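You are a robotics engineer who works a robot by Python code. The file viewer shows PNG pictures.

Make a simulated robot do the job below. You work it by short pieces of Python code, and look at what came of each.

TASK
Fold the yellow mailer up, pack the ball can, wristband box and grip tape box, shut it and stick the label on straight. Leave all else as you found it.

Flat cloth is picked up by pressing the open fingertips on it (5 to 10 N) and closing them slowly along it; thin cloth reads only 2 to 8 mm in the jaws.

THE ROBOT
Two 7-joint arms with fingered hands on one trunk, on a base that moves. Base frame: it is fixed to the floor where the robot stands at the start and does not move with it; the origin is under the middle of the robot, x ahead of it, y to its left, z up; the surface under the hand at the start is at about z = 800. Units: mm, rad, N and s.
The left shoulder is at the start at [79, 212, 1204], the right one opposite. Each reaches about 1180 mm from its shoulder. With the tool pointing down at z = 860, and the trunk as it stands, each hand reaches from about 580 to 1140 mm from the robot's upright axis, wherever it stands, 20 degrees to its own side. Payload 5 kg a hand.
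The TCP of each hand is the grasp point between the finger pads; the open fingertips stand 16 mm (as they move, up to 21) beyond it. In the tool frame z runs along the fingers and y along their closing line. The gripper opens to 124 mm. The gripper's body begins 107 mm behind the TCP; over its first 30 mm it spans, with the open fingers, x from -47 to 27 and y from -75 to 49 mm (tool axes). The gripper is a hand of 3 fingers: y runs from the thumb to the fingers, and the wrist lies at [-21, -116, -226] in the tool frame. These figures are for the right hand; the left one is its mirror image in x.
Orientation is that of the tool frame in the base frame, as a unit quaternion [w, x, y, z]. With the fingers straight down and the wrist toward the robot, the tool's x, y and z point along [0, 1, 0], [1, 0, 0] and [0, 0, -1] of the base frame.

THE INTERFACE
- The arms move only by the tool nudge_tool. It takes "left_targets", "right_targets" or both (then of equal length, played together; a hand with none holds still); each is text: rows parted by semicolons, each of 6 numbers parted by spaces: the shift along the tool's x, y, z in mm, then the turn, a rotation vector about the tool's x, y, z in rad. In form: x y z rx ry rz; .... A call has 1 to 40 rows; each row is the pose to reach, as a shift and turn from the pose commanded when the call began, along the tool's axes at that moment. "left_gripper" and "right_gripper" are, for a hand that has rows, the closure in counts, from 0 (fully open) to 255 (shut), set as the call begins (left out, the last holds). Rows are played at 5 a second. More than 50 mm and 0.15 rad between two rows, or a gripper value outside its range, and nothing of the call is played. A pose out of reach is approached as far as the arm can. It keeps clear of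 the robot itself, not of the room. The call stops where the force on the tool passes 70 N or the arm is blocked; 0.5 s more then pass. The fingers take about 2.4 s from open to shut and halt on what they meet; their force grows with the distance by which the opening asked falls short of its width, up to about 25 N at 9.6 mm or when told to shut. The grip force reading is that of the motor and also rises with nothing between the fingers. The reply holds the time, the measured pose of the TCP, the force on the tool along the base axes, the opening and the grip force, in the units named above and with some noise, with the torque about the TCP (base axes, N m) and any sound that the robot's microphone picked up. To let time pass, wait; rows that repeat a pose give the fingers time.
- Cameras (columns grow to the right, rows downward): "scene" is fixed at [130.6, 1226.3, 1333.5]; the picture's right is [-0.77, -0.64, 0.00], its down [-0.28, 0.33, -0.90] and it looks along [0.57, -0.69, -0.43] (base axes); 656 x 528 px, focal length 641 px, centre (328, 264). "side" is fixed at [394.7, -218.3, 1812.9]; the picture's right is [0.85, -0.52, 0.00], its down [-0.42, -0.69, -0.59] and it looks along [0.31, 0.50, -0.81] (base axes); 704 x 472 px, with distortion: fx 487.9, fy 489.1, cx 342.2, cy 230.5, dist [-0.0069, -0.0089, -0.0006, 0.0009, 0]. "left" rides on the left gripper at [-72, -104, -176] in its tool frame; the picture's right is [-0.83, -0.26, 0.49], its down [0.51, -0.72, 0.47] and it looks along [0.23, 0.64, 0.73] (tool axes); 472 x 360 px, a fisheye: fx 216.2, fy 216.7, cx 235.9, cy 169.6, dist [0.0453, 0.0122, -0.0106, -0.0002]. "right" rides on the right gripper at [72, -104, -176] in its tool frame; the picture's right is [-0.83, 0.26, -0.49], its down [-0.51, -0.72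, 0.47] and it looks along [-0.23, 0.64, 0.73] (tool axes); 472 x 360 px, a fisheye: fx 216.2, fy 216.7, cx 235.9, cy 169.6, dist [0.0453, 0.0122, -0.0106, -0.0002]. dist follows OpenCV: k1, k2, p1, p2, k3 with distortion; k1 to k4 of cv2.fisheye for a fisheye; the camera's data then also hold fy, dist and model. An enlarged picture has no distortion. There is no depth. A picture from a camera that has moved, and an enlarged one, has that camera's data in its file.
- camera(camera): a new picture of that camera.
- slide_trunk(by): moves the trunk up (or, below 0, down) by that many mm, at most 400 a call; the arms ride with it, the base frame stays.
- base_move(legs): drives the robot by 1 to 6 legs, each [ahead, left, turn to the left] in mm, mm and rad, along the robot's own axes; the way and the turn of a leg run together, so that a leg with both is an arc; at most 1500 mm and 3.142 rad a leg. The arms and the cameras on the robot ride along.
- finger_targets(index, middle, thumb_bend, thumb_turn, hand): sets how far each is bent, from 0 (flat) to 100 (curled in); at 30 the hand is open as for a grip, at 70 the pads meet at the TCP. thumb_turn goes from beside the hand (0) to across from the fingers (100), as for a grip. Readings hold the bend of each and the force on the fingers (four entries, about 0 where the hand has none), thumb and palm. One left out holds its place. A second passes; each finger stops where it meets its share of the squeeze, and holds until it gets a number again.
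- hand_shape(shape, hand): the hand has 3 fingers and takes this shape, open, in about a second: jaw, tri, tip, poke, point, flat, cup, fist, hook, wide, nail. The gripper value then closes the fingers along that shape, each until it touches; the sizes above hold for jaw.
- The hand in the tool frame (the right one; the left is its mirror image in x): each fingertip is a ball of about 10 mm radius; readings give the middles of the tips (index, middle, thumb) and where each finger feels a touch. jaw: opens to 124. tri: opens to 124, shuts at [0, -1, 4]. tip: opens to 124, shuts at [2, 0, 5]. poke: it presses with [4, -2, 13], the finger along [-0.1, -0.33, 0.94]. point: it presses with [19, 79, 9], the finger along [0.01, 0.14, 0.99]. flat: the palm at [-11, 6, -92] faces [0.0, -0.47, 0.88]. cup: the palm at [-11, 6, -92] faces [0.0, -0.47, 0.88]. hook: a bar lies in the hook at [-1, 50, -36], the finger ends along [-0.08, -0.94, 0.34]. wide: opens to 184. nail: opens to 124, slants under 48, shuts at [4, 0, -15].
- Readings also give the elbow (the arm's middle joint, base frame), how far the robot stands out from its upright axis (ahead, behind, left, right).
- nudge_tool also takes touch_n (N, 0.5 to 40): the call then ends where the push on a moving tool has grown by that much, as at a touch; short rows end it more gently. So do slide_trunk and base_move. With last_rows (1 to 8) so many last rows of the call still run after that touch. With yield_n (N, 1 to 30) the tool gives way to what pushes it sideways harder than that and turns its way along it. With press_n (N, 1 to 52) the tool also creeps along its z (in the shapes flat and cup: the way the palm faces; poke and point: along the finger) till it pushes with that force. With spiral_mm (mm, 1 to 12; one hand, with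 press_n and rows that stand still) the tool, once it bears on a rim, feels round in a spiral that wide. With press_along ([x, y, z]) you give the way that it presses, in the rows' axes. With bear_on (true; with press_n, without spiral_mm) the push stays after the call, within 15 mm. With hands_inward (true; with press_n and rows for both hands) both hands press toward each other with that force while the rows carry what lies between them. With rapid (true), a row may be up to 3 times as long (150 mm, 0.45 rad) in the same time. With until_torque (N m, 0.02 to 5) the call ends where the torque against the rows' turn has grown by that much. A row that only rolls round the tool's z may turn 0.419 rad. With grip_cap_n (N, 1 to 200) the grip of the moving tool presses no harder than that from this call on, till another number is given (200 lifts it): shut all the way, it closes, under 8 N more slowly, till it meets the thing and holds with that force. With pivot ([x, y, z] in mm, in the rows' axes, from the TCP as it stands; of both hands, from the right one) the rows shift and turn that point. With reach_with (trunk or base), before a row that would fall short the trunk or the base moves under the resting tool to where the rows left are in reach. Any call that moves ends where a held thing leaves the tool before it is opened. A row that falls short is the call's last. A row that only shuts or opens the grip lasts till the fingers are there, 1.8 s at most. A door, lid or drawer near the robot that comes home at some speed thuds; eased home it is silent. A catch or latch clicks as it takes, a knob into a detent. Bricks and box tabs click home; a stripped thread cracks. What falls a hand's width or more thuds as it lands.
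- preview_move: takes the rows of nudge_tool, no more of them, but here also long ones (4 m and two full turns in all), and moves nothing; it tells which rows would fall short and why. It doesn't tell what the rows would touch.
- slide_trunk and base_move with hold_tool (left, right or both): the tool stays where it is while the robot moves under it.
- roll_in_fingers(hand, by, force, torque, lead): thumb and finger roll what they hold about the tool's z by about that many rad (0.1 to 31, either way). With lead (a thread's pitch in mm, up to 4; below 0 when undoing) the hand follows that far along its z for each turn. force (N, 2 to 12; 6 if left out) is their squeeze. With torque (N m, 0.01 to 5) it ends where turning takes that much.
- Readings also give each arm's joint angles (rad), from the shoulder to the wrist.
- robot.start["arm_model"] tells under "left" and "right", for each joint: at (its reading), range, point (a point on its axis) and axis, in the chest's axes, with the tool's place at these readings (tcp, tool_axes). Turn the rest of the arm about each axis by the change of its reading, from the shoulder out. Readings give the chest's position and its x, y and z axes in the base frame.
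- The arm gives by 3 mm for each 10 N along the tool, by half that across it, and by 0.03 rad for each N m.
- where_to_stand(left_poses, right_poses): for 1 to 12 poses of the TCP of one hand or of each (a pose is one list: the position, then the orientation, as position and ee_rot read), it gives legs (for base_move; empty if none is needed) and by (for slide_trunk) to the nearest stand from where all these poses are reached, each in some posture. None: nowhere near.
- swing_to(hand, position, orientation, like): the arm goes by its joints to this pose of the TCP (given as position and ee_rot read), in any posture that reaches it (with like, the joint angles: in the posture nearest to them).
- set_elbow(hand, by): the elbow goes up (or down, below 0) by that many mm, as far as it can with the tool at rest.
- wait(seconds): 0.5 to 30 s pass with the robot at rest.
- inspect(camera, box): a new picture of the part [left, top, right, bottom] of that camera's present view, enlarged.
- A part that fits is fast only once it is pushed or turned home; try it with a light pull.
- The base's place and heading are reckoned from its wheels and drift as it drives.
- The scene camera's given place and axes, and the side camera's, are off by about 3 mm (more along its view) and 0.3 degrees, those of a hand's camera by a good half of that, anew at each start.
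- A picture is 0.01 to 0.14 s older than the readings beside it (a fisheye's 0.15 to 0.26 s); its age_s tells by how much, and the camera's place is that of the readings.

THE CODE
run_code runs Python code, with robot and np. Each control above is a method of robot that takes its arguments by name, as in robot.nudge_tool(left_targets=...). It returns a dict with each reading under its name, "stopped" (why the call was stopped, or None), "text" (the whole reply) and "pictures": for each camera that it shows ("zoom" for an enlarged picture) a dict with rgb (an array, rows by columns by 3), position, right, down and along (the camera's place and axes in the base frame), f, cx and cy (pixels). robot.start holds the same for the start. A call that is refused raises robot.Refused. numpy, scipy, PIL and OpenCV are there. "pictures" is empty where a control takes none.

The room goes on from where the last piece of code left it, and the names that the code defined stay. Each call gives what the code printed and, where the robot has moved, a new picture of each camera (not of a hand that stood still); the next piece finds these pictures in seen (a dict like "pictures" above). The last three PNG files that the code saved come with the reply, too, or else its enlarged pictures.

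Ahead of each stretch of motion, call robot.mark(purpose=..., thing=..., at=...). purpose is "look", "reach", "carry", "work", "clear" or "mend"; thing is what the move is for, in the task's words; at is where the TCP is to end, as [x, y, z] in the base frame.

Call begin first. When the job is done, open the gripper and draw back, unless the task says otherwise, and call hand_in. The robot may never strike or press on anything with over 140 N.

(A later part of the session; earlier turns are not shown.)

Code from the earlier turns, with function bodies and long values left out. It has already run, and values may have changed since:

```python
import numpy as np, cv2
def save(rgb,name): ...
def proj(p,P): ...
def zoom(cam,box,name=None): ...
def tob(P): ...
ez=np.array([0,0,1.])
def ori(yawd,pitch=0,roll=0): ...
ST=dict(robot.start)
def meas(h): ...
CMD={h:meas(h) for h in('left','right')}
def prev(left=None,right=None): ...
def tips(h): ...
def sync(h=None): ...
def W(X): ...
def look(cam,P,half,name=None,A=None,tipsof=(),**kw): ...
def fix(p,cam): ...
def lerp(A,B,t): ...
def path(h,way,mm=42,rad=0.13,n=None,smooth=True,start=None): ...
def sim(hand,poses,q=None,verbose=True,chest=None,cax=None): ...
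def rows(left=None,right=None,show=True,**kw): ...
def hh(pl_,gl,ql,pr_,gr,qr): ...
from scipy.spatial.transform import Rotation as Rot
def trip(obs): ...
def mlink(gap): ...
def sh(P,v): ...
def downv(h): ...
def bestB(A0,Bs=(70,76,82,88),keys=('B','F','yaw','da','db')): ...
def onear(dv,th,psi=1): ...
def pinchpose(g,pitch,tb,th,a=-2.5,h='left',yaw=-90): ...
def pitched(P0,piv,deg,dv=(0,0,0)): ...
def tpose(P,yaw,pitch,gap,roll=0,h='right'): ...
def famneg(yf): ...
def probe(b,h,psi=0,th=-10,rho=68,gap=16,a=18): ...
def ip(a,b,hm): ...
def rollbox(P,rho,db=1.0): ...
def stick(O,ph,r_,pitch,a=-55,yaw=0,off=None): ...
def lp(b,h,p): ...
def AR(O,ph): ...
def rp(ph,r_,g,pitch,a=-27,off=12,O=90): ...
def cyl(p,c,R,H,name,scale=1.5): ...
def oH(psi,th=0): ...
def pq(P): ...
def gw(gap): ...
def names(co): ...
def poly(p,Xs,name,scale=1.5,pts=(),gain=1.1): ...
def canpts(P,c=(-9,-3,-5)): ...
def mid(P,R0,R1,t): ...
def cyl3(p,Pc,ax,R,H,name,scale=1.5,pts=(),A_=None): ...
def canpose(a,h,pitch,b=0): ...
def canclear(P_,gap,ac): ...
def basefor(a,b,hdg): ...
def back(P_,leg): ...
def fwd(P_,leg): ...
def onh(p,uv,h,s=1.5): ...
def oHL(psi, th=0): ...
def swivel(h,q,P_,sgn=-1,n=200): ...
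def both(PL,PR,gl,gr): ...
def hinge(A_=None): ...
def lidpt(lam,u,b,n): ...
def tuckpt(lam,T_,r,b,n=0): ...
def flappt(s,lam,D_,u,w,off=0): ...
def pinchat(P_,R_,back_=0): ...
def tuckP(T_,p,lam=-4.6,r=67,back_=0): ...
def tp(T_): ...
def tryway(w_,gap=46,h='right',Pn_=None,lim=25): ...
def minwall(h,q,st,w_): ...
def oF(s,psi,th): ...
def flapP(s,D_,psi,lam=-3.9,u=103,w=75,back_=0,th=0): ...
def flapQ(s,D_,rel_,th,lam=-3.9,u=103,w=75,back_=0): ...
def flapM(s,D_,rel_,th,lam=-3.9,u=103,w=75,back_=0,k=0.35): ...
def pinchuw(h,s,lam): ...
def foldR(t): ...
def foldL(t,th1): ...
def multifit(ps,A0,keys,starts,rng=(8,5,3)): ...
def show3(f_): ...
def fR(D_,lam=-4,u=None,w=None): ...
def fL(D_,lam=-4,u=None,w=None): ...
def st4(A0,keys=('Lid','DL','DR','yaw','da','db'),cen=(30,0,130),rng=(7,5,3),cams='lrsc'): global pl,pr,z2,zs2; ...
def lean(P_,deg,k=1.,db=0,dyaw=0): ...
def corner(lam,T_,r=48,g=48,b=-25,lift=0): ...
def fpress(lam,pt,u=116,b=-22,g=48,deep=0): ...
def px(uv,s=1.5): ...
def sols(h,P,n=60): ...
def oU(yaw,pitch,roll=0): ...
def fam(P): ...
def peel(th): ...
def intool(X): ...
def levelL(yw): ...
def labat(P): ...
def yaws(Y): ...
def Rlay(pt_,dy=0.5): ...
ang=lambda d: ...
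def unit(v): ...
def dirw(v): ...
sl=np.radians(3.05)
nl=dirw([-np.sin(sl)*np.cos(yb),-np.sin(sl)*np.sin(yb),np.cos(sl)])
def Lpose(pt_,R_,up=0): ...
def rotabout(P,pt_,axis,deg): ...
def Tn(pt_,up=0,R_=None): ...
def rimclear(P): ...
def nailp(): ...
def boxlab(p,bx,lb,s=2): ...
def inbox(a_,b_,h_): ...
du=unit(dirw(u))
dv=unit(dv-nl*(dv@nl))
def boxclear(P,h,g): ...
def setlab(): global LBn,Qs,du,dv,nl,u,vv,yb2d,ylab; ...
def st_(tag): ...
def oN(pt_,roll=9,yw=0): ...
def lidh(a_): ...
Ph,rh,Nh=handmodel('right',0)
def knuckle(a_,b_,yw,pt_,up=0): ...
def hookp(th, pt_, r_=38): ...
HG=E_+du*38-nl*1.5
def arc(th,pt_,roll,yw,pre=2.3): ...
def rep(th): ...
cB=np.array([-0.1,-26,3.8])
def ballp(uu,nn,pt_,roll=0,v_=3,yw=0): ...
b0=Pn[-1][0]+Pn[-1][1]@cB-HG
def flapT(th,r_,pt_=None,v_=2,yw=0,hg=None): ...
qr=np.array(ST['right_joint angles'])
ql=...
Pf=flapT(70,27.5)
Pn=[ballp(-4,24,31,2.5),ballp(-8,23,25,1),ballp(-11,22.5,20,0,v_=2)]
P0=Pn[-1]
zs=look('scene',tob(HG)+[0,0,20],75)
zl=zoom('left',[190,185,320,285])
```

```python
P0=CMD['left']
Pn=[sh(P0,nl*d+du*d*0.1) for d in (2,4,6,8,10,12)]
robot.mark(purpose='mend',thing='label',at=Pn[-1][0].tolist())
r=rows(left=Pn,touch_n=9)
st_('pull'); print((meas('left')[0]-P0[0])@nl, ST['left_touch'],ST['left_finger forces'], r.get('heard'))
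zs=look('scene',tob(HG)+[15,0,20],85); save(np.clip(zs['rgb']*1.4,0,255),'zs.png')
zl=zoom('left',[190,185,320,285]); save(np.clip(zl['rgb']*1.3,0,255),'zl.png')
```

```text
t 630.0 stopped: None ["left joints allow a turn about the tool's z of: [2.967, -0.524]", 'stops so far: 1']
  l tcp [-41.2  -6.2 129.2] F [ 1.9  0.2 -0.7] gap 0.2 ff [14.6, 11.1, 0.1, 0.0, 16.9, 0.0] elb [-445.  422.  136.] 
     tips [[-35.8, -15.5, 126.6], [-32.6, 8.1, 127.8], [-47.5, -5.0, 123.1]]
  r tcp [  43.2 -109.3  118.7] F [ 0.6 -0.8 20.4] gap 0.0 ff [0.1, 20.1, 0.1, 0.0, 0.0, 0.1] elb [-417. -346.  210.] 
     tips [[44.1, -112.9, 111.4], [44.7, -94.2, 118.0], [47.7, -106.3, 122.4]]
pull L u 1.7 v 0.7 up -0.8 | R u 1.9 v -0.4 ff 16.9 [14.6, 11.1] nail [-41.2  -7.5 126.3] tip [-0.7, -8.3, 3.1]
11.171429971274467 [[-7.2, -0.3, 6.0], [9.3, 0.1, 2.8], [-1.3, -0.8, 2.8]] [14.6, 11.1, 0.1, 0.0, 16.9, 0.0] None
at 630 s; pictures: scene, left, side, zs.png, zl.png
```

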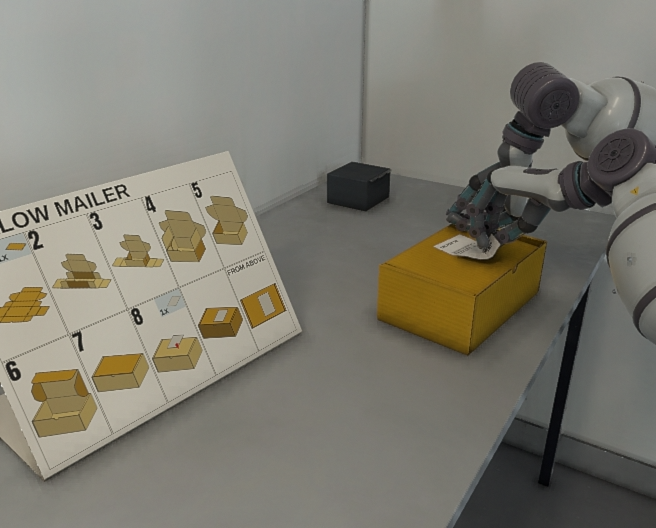

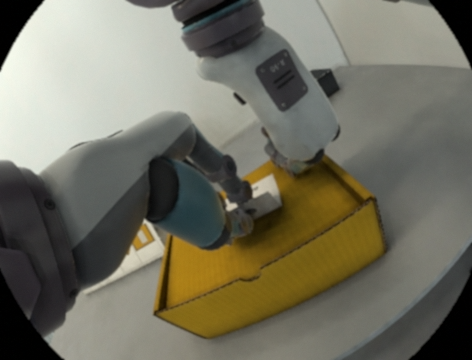

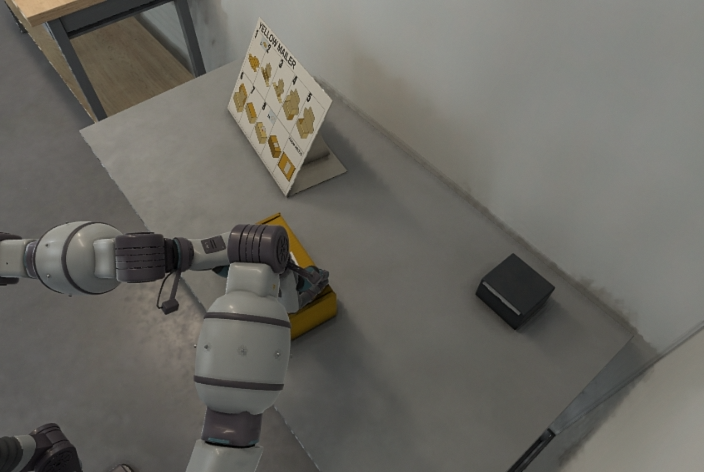

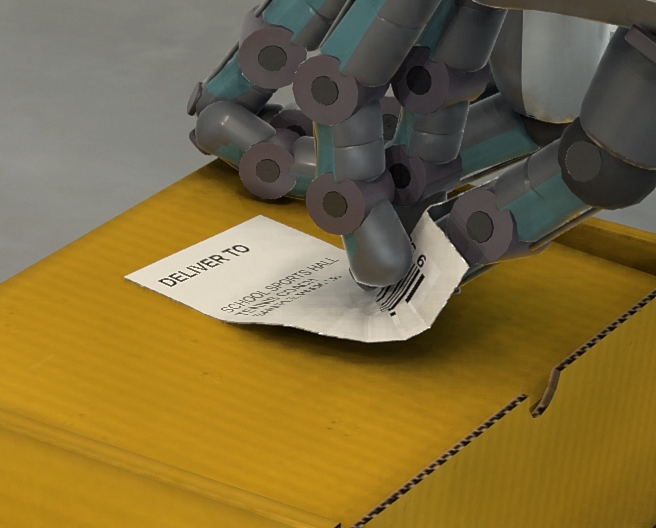

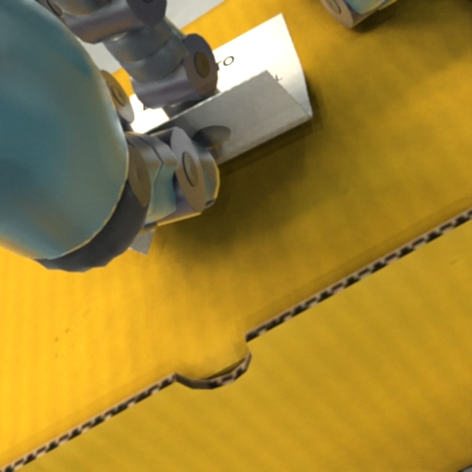

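```python
H2=HG+du*38
def peel(phi,rad,th):
    p=np.radians(phi); return flapT(th,27.5,hg=H2+rad*(-du*np.cos(p)+nl*np.sin(p)))
Pn=[peel(24,38,68),peel(31,38,66),peel(38,38.5,64),peel(44,39.5,62),peel(48,41,60),peel(50,43,60),peel(52,45,60),peel(53,47,60),peel(54,49,60)]
robot.mark(purpose='mend',thing='label',at=Pn[-1][0].tolist())
r=rows(left=Pn,touch_n=9)
st_('pull'); print(np.linalg.norm(meas('left')[0]-Pn[-1][0]), ST['left_touch'],ST['left_finger forces'], r.get('heard'))
zs=look('scene',tob(HG)+[15,0,30],85); save(np.clip(zs['rgb']*1.4,0,255),'zs.png')
zl=zoom('left',[190,165,320,285]); save(np.clip(zl['rgb']*1.3,0,255),'zl.png')
```

```text
t 632.1 stopped: None ["left joints allow a turn about the tool's z of: [2.967, -0.524]", 'stops so far: 1']
  l tcp [-40.7 -10.9 155.7] F [-0.2  0.6 -0.1] gap 0.2 ff [9.5, 4.9, 0.0, 0.1, 12.3, 0.1] elb [-466.  428.  128.] 
     tips [[-39.0, -21.4, 153.7], [-29.4, 2.5, 154.1], [-43.7, -7.7, 150.1]]
  r tcp [  43.2 -109.3  118.8] F [-0.2 -1.1 19.7] gap 0.0 ff [0.0, 20.1, 0.0, 0.1, 0.0, 0.1] elb [-417. -346.  210.] 
     tips [[44.1, -112.9, 111.5], [44.8, -94.2, 118.0], [47.7, -106.3, 122.5]]
pull L u -0.3 v 0.5 up -0.1 | R u 1.2 v -1.0 ff 12.3 [9.5, 4.9] nail [-41.7 -10.9 152.6] tip [2.2, -6.2, 2.6]
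1.7739495433665489 [[-5.1, -2.2, 4.5], [9.1, 3.7, 4.8], [-0.3, -2.5, 2.1]] [9.5, 4.9, 0.0, 0.1, 12.3, 0.1] None
at 632 s; pictures: scene, left, side, zs.png, zl.png
```

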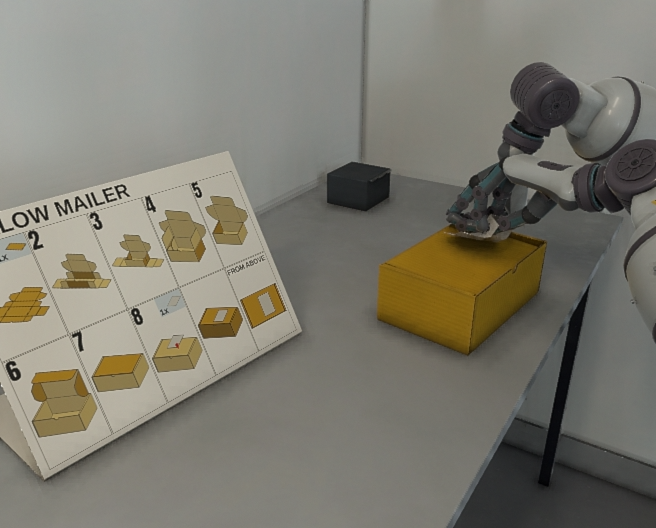

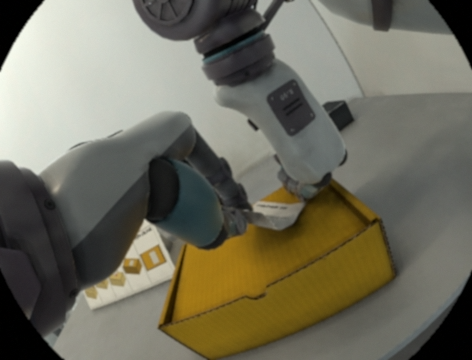

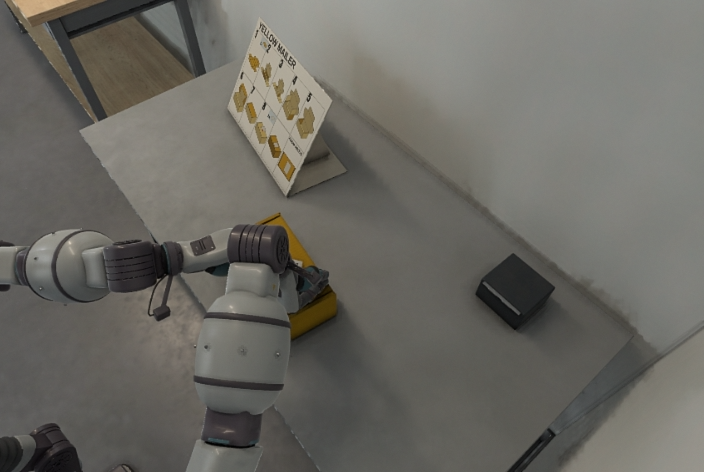

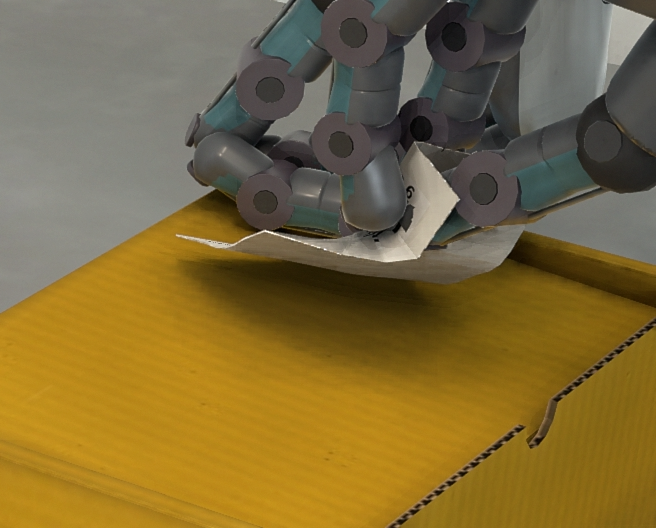

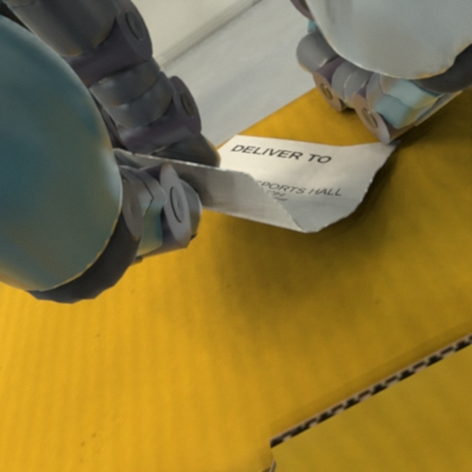

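```python
print(ST['left_fingertips'],ST['left_bend'],ST['left_touch'])
zs=look('scene',tob(HG)+[22,0,42],60); save(np.clip(zs['rgb']*1.5,0,255),'zs.png')
zl=zoom('left',[215,175,315,255]); save(np.clip(zl['rgb']*1.3,0,255),'zl.png')
pr=fix(robot.camera(camera='right')['pictures']['right'],'right'); save(cv2.resize(pr['rgb'],None,fx=2,fy=2,interpolation=cv2.INTER_CUBIC),'r.png')
```

```text
[[-9.5, 3.0, 4.3], [16.2, 4.8, 5.0], [2.2, -6.2, 2.6]] [71.0, 71.0, 70.0, 100.0] [[-5.1, -2.2, 4.5], [9.1, 3.7, 4.8], [-0.3, -2.5, 2.1]]
at 632 s; pictures: zs.png, zl.png, r.png
```

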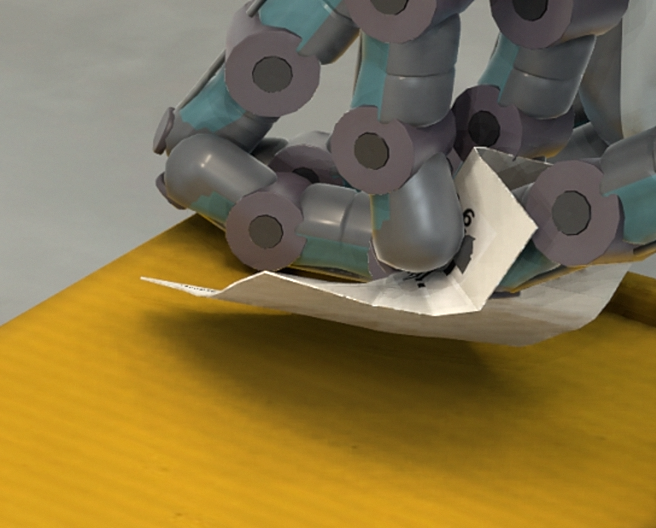

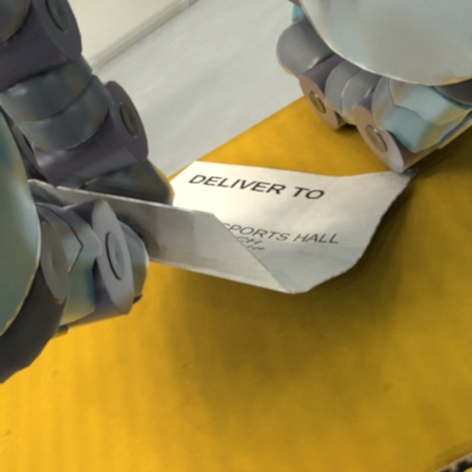

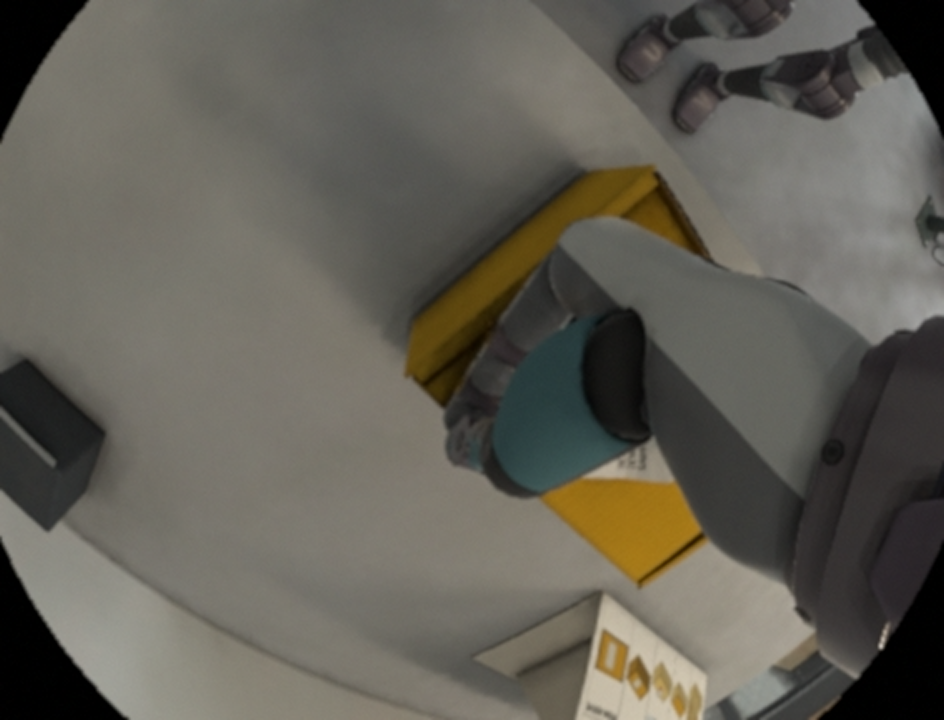

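```python
def lab_uvn(X):
    d=X-HG; return np.array([d@du,-d@dv,d@nl]).round(1)
def tri2(a,b,pa,pb):
    X=trip([(pa,np.array(a,float)),(pb,np.array(b,float))]); return X,np.round(proj(pa,X)-a,1),np.round(proj(pb,X)-b,1)
for n,a,b in [('FL',(140,278),(197,162)),('NR',(628,268),(210,212)),('H1R',(540,345),(295,292))]:
    X,e1,e2=tri2(a,b,zs,zl); print(n,lab_uvn(X),e1,e2)
for uv in [(415,172),(345,178),(385,215),(355,260),(295,292)]:
    print(uv,[lab_uvn(W(onh(zl,uv,h,1))) for h in (98,105,112)])
print([lab_uvn(t) for t in tips('left')], lab_uvn(meas('left')[0]))
```

```text
FL [80.8 -6.8 14.4] [-0.5 -2.1] [0.7 1.6]
NR [-25.7 -28.1  55. ] [ -9.1 -31. ] [13.1 33.9]
H1R [-10.  -30.6  23.3] [-1.9 -4.6] [2.2 4.9]
(415, 172) [array([ 39.1, -65.8,   3.6]), array([ 28.5, -66.1,  11.2]), array([ 17.9, -66.5,  18.8])]
(345, 178) [array([ 52.9, -47.4,   2.8]), array([ 41.7, -48.6,  10.4]), array([ 30.5, -49.9,  18. ])]
(385, 215) [array([ 27.6, -53.7,   4.2]), array([ 17.5, -54.7,  11.7]), array([  7.5, -55.6,  19.3])]
(355, 260) [array([ 16. , -42.2,   4.7]), array([  6.5, -43.7,  12.3]), array([ -3. , -45.2,  19.8])]
(295, 292) [array([ 15.2, -24.7,   4.7]), array([  5.8, -27. ,  12.2]), array([ -3.7, -29.3,  19.7])]
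[array([-0.4, -9.2, 61.2]), array([ 1.5, 16.5, 61.4]), array([-9.2,  2.5, 58. ])] [-5.1  0.3 63.4]
at 632 s; pictures: none, as the robot has not moved
```

```python
zb=zoom('scene',[370,215,555,364]); save(np.clip(cv2.resize(zb['rgb'],None,fx=2,fy=2,interpolation=cv2.INTER_CUBIC)*1.4,0,255),'zb.png')
def boxpoly(h=100): return np.array([inbox(a_,b_,h) for a_,b_ in((-82.5,129),(-82.5,-129),(82.5,-129),(82.5,129))])
poly(zb,[boxpoly(),boxpoly(0)],'zb2.png',scale=2,gain=1.4)
```

```text
at 632 s; pictures: zb.png, zb2.png
```

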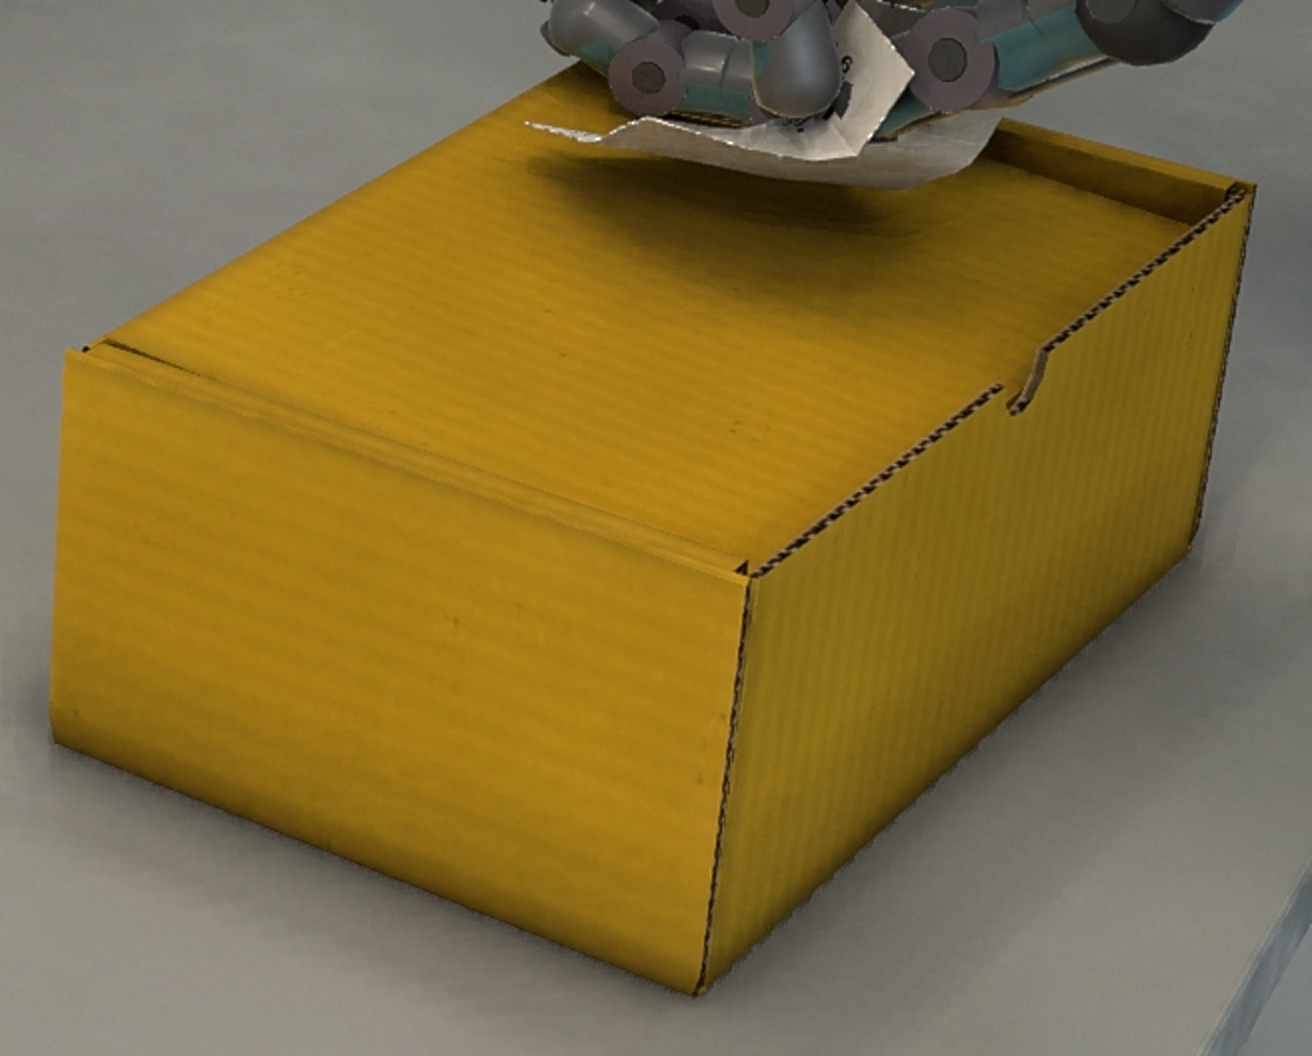

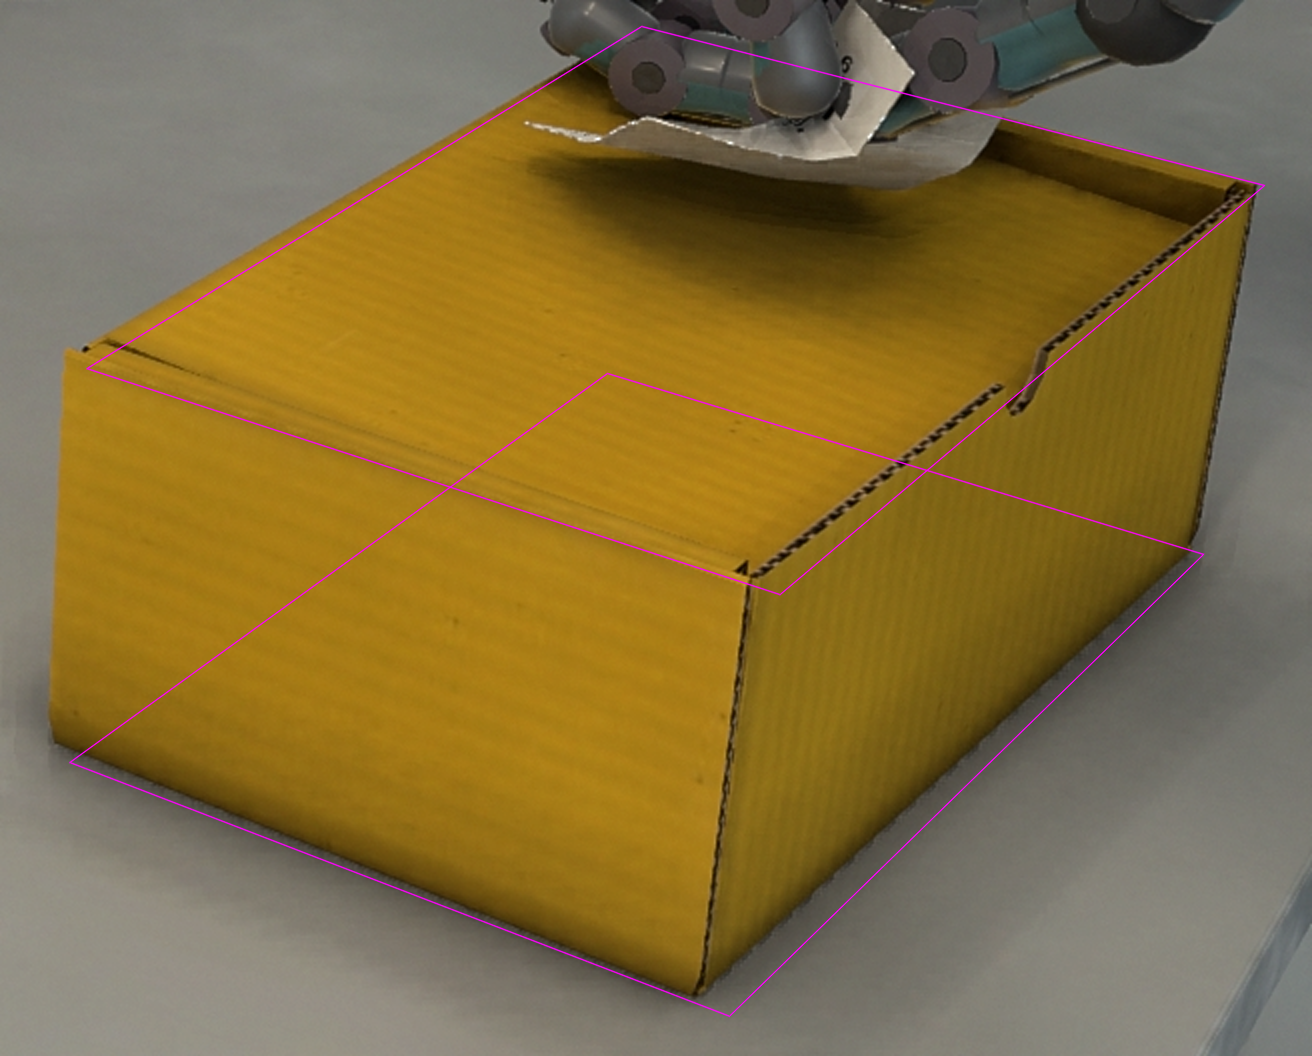

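```python
cb2,yb2,_=boxlab(zb,{'FL':(750,582),'FR':(1256,186),'BL':(64,349)},{},s=2); yb2d=np.degrees(yb2)
nl=dirw([-np.sin(sl)*np.cos(yb2),-np.sin(sl)*np.sin(yb2),np.cos(sl)]); Qs=Rot.from_rotvec(np.cross(ez,nl)).as_matrix()
ba=unit(dirw([np.cos(yb2),np.sin(yb2),np.tan(sl)])); bb=np.cross(nl,ba)
def onlid(a_,b_,up=0): return W(inbox(a_,b_,lidh(a_)))+nl*up
def lidc(X):
    d=X-onlid(0,0); return np.array([d@ba,d@bb,d@nl]).round(1)
PLlay=(onlid(-48,-20,42),Qs@ori(yb2d,50,0)); qlay,_=sim('left',path('left',[PLlay]))
qr=np.array(ST['right_joint angles'])
for yw in (10,25,40,55,70):
    for pt_ in (45,55,65,75):
        P=knuckle(42,-20,yw,pt_); 
        q,mw,m6,es=minwall('right',qr,meas('right'),[sh(meas('right'),nl*25),sh(P,nl*25),P])
        Z_=Ph@P[1].T; hs=Z_@nl-rh; k=hs.argmin(); 
        print(yw,pt_,'wall',int(mw),m6,es[-1],hh(PLlay,0,qlay,P,0,q),Ph[k].round(),q.round(2))
```

```text
box centre [-9.9 -6. ] yaw -13.26 res 1.6
left q [ 0.43  0.23 -0.87  1.93 -0.94 -0.74  1.13] err 0.2 elbow [-571.  403.   85.] wrist [-302.   64.  180.] {'tab': 157, 'wall': 643, 'board': 443}
10 45 wall 216 1.7 (-361, -276, 217) (-10, 'index', 'palmB') [-15.  27.  -7.] [ 0.93  0.43 -0.62  1.68  0.65 -1.87 -2.42]
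10 55 wall 216 1.7 (-368, -281, 214) (9, 'index', 'palmB') [-14.  48. -35.] [ 0.91  0.44 -0.64  1.7   0.54 -1.73 -2.43]
10 65 wall 216 1.61 (-395, -296, 200) (0, 'index', 'palmB') [-14.  48. -35.] [ 0.84  0.48 -0.65  1.8   0.41 -1.61 -2.39]
10 75 wall 216 1.48 (-423, -309, 187) (-8, 'index', 'palmB') [-14.  48. -35.] [ 0.77  0.5  -0.66  1.88  0.26 -1.48 -2.34]
25 45 wall 216 1.7 (-361, -296, 229) (0, 'index', 'palmB') [-15.  27.  -7.] [ 0.94  0.48 -0.66  1.69  0.73 -1.82 -2.65]
25 55 wall 216 1.66 (-370, -299, 222) (13, 'index', 'palmB') [-14.  48. -35.] [ 0.92  0.48 -0.66  1.71  0.64 -1.66 -2.66]
25 65 wall 216 1.51 (-402, -319, 208) (6, 'index', 'palmB') [-14.  48. -35.] [ 0.84  0.53 -0.64  1.81  0.55 -1.51 -2.63]
25 75 wall 216 1.35 (-435, -335, 194) (0, 'index', 'palmB') [-14.  48. -35.] [ 0.75  0.56 -0.63  1.89  0.43 -1.35 -2.59]
40 45 wall 216 1.7 (-360, -314, 241) (18, 'index', 'palmB') [-15.  27.  -7.] [ 0.96  0.52 -0.69  1.69  0.81 -1.78 -2.89]
40 55 wall 216 1.61 (-371, -315, 232) (22, 'index', 'palmB') [-14.  48. -35.] [ 0.93  0.52 -0.67  1.7   0.75 -1.61 -2.91]
40 65 wall 216 1.44 (-405, -337, 218) (18, 'index', 'palmB') [-14.  48. -35.] [ 0.84  0.57 -0.64  1.8   0.7  -1.44 -2.9 ]
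40 75 wall 202 1.25 (-441, -356, 205) (14, 'index', 'palmB') [-14.  48. -35.] [ 0.75  0.61 -0.6   1.87  0.64 -1.25 -2.88]
55 45 wall 194 1.54 (-333, -377, 334) (36, 'index', 'palmB') [-15.  27.  -7.] [ 1.2   0.69 -1.07  1.67  1.1  -1.54 -2.97]
55 55 wall 188 1.35 (-340, -382, 329) (33, 'index', 'palmB') [-14.  48. -35.] [ 1.18  0.71 -1.07  1.68  1.07 -1.35 -2.97]
55 65 wall 157 1.16 (-371, -410, 323) (32, 'index', 'palmB') [-14.  48. -35.] [ 1.11  0.78 -1.04  1.76  1.03 -1.16 -2.97]
55 75 wall 130 0.95 (-401, -434, 319) (31, 'index', 'palmB') [-14.  48. -35.] [ 1.04  0.84 -1.02  1.82  0.99 -0.95 -2.97]
70 45 wall 167 1.27 (-302, -401, 445) (53, 'index', 'middle') [-15.  27.  -7.] [ 1.55  0.77 -1.56  1.64  1.37 -1.27 -2.97]
70 55 wall 161 1.08 (-308, -406, 440) (46, 'index', 'palmB') [-14.  48. -35.] [ 1.53  0.78 -1.56  1.65  1.37 -1.08 -2.97]
70 65 wall 133 0.89 (-336, -434, 434) (46, 'index', 'palmB') [-14.  48. -35.] [ 1.49  0.86 -1.55  1.71  1.38 -0.89 -2.97]
70 75 wall 108 0.68 (-362, -456, 429) (48, 'index', 'palmB') [-14.  48. -35.] [ 1.45  0.92 -1.55  1.74  1.41 -0.68 -2.97]
at 632 s; pictures: none, as the robot has not moved
```

```python
PL1=(onlid(-50,-12,100),Qs@ori(yb2d,52,0))
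PRh=knuckle(55,-105,40,50,up=30)
sync('right')
wl=[(CMD['left'][0]+nl*22-ba*8+bb*4,CMD['left'][1]),PL1]; wr=[sh(CMD['right'],nl*22-bb*4),PRh]
n=8
Pl_=path('left',wl,n=n); Pr_=path('right',wr,n=n)
ql,_=sim('left',Pl_); qr,_=sim('right',Pr_)
print([hh(a,0,None,b,0,None) for a,b in zip(Pl_,Pr_)],hh(PL1,0,ql,PRh,0,qr), [boxclear(b,'right',0)[0] for b in Pr_])
print(prev(left=Pl_,right=Pr_)['text'][:200])
```

```text
left q [ 0.47  0.25 -0.88  2.03 -0.86 -0.81  1.06] err 0.0 elbow [-552.  416.   92.] wrist [-306.   73.  229.] {'tab': 206, 'wall': 652, 'board': 446}
right q [ 0.89  0.68 -0.58  1.79  0.89 -1.71 -2.96] err 0.3 elbow [-404. -382.  256.] wrist [ -53. -149.  392.] {'tab': 217, 'wall': 181, 'board': 410}
[(38, 'index', 'flange'), (48, 'index', 'flange'), (56, 'index', 'flange'), (65, 'index', 'flange'), (72, 'index', 'flange'), (79, 'index', 'flange'), (87, 'index', 'flange'), (95, 'index', 'flange')] (95, 'index', 'flange') [3, 10, 14, 18, 21, 24, 27, 30]
every row is in reach
left fingertips at the last pose, as now bent (base frame): [[507.0, 336.0, 994.0], [509.0, 361.0, 995.0], [501.0, 347.0, 986.0]]
right fingertips at the last pose, as now bent (
at 632 s; pictures: scene, side
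```

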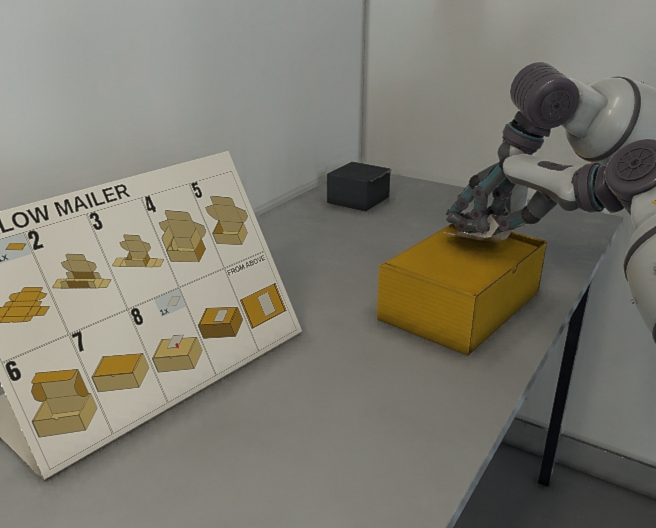

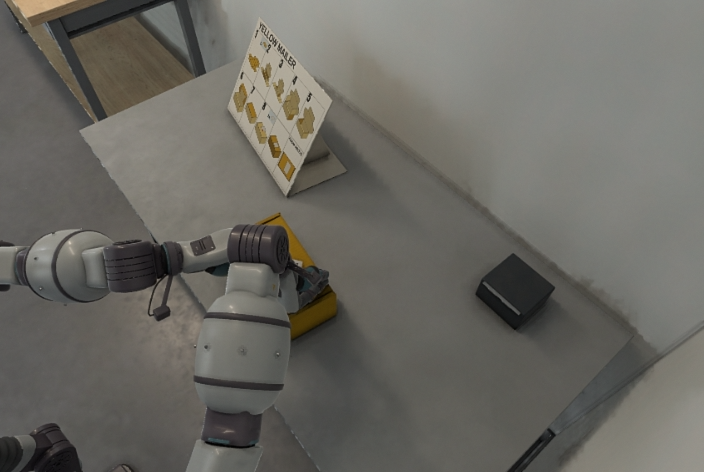

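```python
robot.mark(purpose='mend',thing='label',at=PL1[0].tolist())
r=rows(left=Pl_+[Pl_[-1]],right=Pr_+[Pr_[-1]],grip_cap_n=6)
print(ST['left_fingertips'],ST['left_bend'],ST['left_touch'],ST['left_finger forces'])
import time; time.sleep(0.3)
zs=look('scene',tob(onlid(-15,-15,65)),85); save(np.clip(zs['rgb']*1.5,0,255),'zs.png')
zl=zoom('left',[180,165,340,325]); save(np.clip(zl['rgb']*1.3,0,255),'zl.png')
```

```text
t 635.1 stopped: None ["left joints allow a turn about the tool's z of: [5.585, -2.793]", "right joints allow a turn about the tool's z of: [3.84, -1.745]", 'stops so far: 1']
  l tcp [-67.9  -6.  193.5] F [ 0.9 -0.3  0.2] gap 0.2 ff [6.0, 0.9, 0.1, 0.0, 6.1, 0.0] elb [-550.  419.   87.] 
     tips [[-63.3, -17.0, 194.6], [-57.5, 8.2, 194.6], [-71.0, -4.3, 184.7]]
  r tcp [  45.1 -123.2  151.2] F [ 0.3  0.4 -0.2] gap 0.0 ff [0.2, 0.1, 0.1, 0.0, 0.0, 0.0] elb [-401. -410.  284.] 
     tips [[48.1, -132.4, 143.1], [38.0, -109.2, 145.2], [50.2, -119.8, 154.3]]
[[-9.6, 4.8, 5.1], [16.2, 4.8, 5.0], [1.0, -9.2, 2.2]] [71.0, 71.0, 70.0, 100.0] [[-5.0, -1.1, 3.5], [6.9, 1.7, 3.6], [-3.8, -1.9, 3.8]] [6.0, 0.9, 0.1, 0.0, 6.1, 0.0]
at 635 s; pictures: scene, right, left, side, zs.png, zl.png
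```

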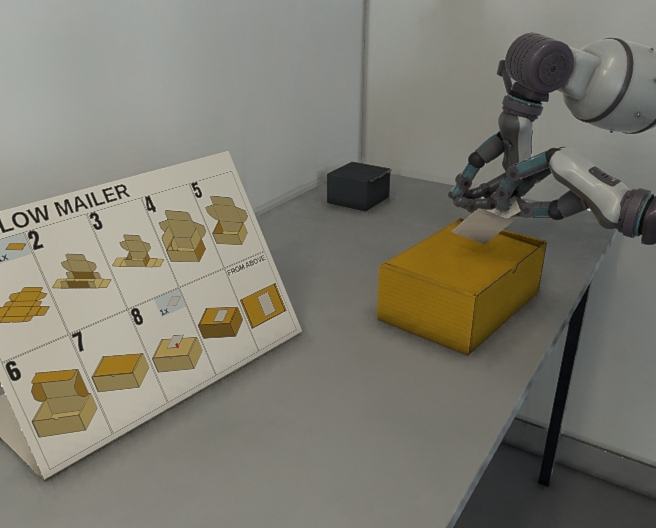

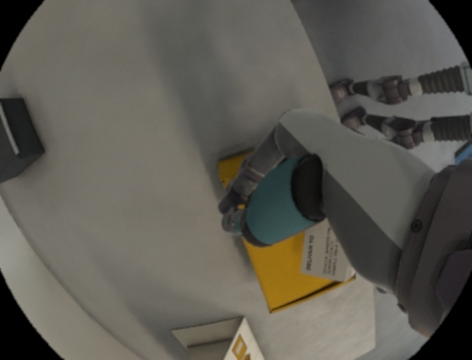

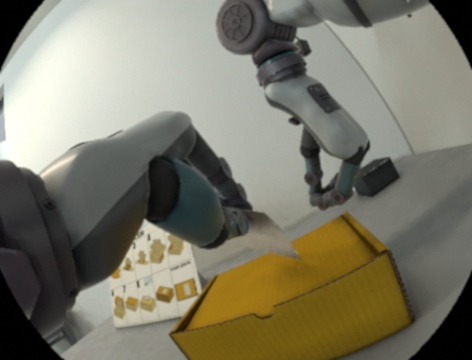

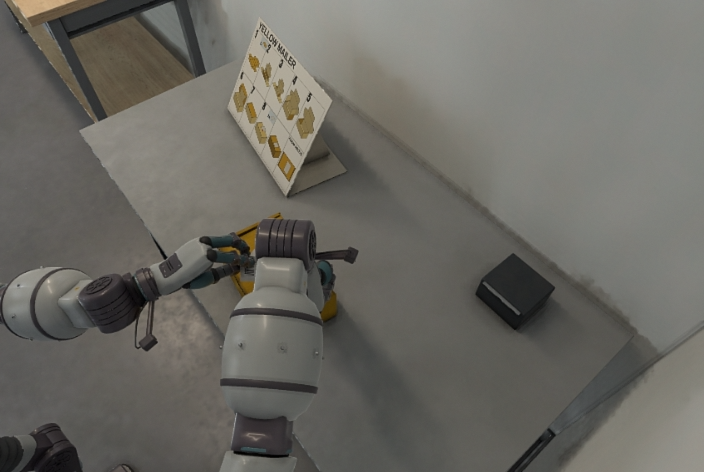

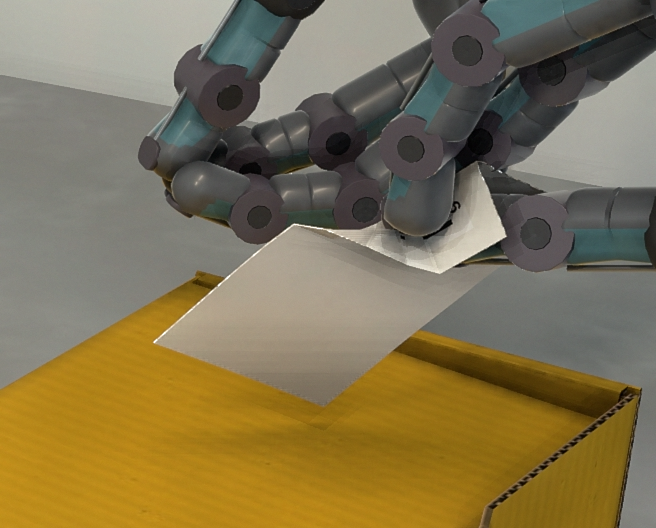

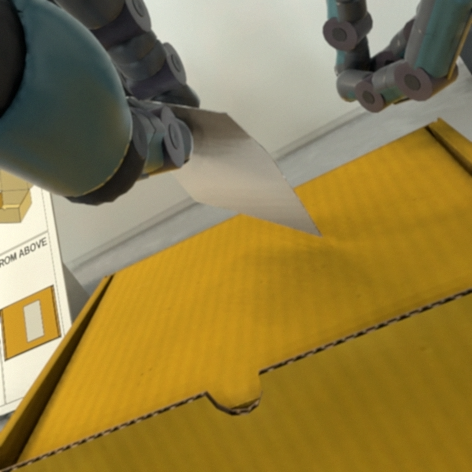

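```python
zl=zoom('left',[225,190,305,260]); save(np.clip(cv2.resize(zl['rgb'],None,fx=2,fy=2,interpolation=cv2.INTER_CUBIC)*1.3,0,255),'zl.png')
zr=zoom('right',[280,205,380,305]); save(np.clip(cv2.resize(zr['rgb'],None,fx=2,fy=2,interpolation=cv2.INTER_CUBIC)*1.5,0,255),'zr.png')
zs=look('scene',tob(onlid(-15,-15,65)),70); save(np.clip(cv2.resize(zs['rgb'],None,fx=2,fy=2,interpolation=cv2.INTER_CUBIC)*1.5,0,255),'zs.png')
```

```text
at 635 s; pictures: zl.png, zr.png, zs.png
```

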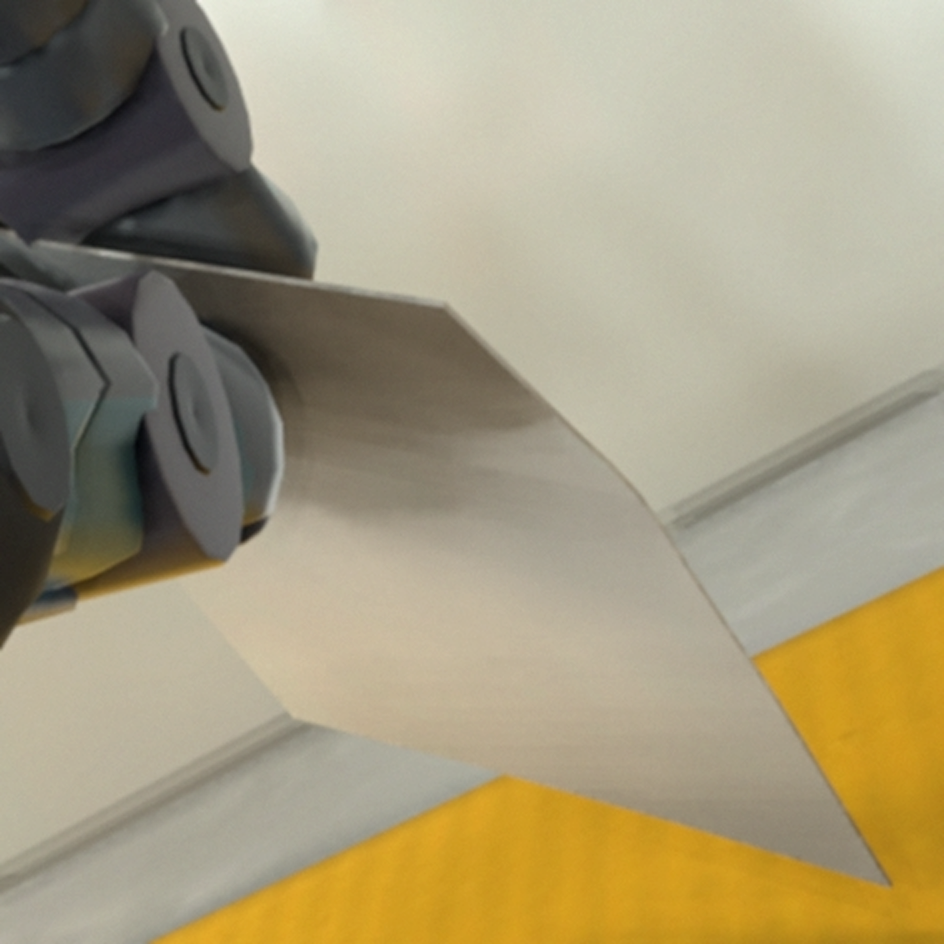

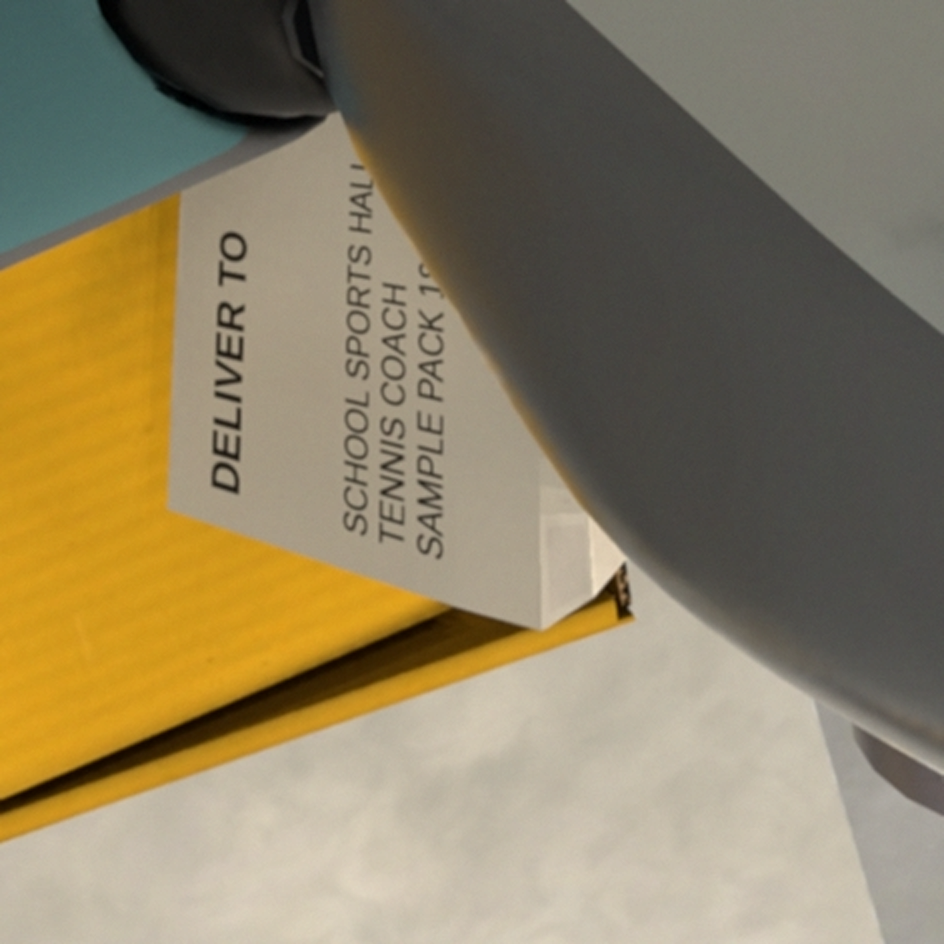

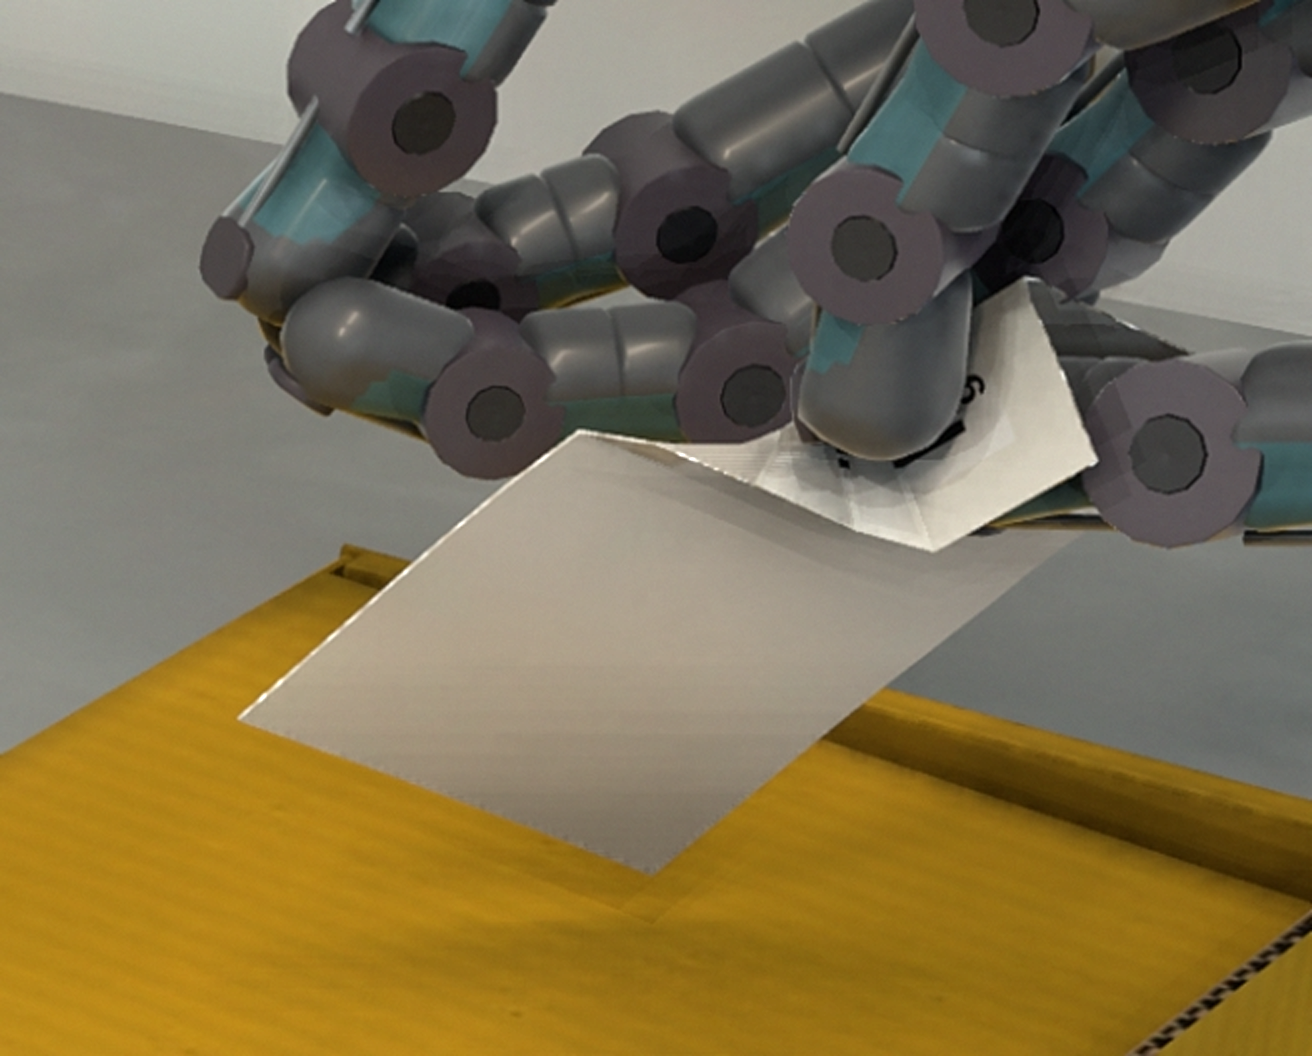

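```python
def tri_(obs,s=2):
    o=[(p,px(uv,s)) for p,uv in obs]; X=trip(o); return X,[np.round((proj(p,X)-uv)*s,0).tolist() for p,uv in o]
FLp,e=tri_([(zs,(238,719)),(zl,(295,718)),(zr,(168,509))]); print('FL',lidc(FLp),e)
FRp,e=tri_([(zs,(651,876)),(zl,(892,885))]); print('FR',lidc(FRp),e)
KLp,e=tri_([(zs,(580,430)),(zr,(543,630))]); print('KL',lidc(KLp),e)
print(np.linalg.norm(FLp-FRp),np.linalg.norm(FLp-KLp),np.degrees(np.arccos(unit(FLp-FRp)@unit(FLp-KLp))))
FL2,e=tri_([(zs,(238,719)),(zl,(295,718))]); print('FL2',lidc(FL2),e,np.linalg.norm(FL2-FRp))
FL3,e=tri_([(zs,(238,719)),(zr,(168,509))]); print('FL3',lidc(FL3),e,np.linalg.norm(FL3-KLp))
wv=unit(FL2-FRp); lv=FL3-KLp; print(np.degrees(np.arccos(wv@unit(lv)))); lv=unit(lv-wv*(lv@wv)); nv=np.cross(lv,wv)
pm,Rm=meas('left'); print('in tool: long',(Rm.T@lv).round(3),'width',(Rm.T@wv).round(3),'normal',(Rm.T@nv).round(3))
print('FL',(Rm.T@(FL2-pm)).round(1),'FR',(Rm.T@(FRp-pm)).round(1),'KL',(Rm.T@(KLp-pm)).round(1))
```

```text
FL [25.4 19.2 35.9] [[-14.0, 6.0], [9.0, -8.0], [12.0, 0.0]]
FR [-10.3 -40.3   5.7] [[0.0, 2.0], [-1.0, -2.0]]
KL [-11.2  10.7  86.1] [[-13.0, -2.0], [8.0, -7.0]]
75.72545262319397 62.69967687781648 86.434330439841
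FL2 [23.1 19.7 37. ] [[1.0, 5.0], [-1.0, -6.0]] 75.45759746460182
FL3 [26.3 16.9 36.3] [[-11.0, -3.0], [6.0, -6.0]] 62.7137913390404
89.21299510950433
in tool: long [ 0.088 -0.269  0.959] width [0.792 0.602 0.097] normal [-0.604  0.752  0.266]
FL [32.9 -3.1 96.6] FR [-26.9 -48.6  89.3] KL [24.  14.6 39.4]
at 635 s; pictures: none, as the robot has not moved
```

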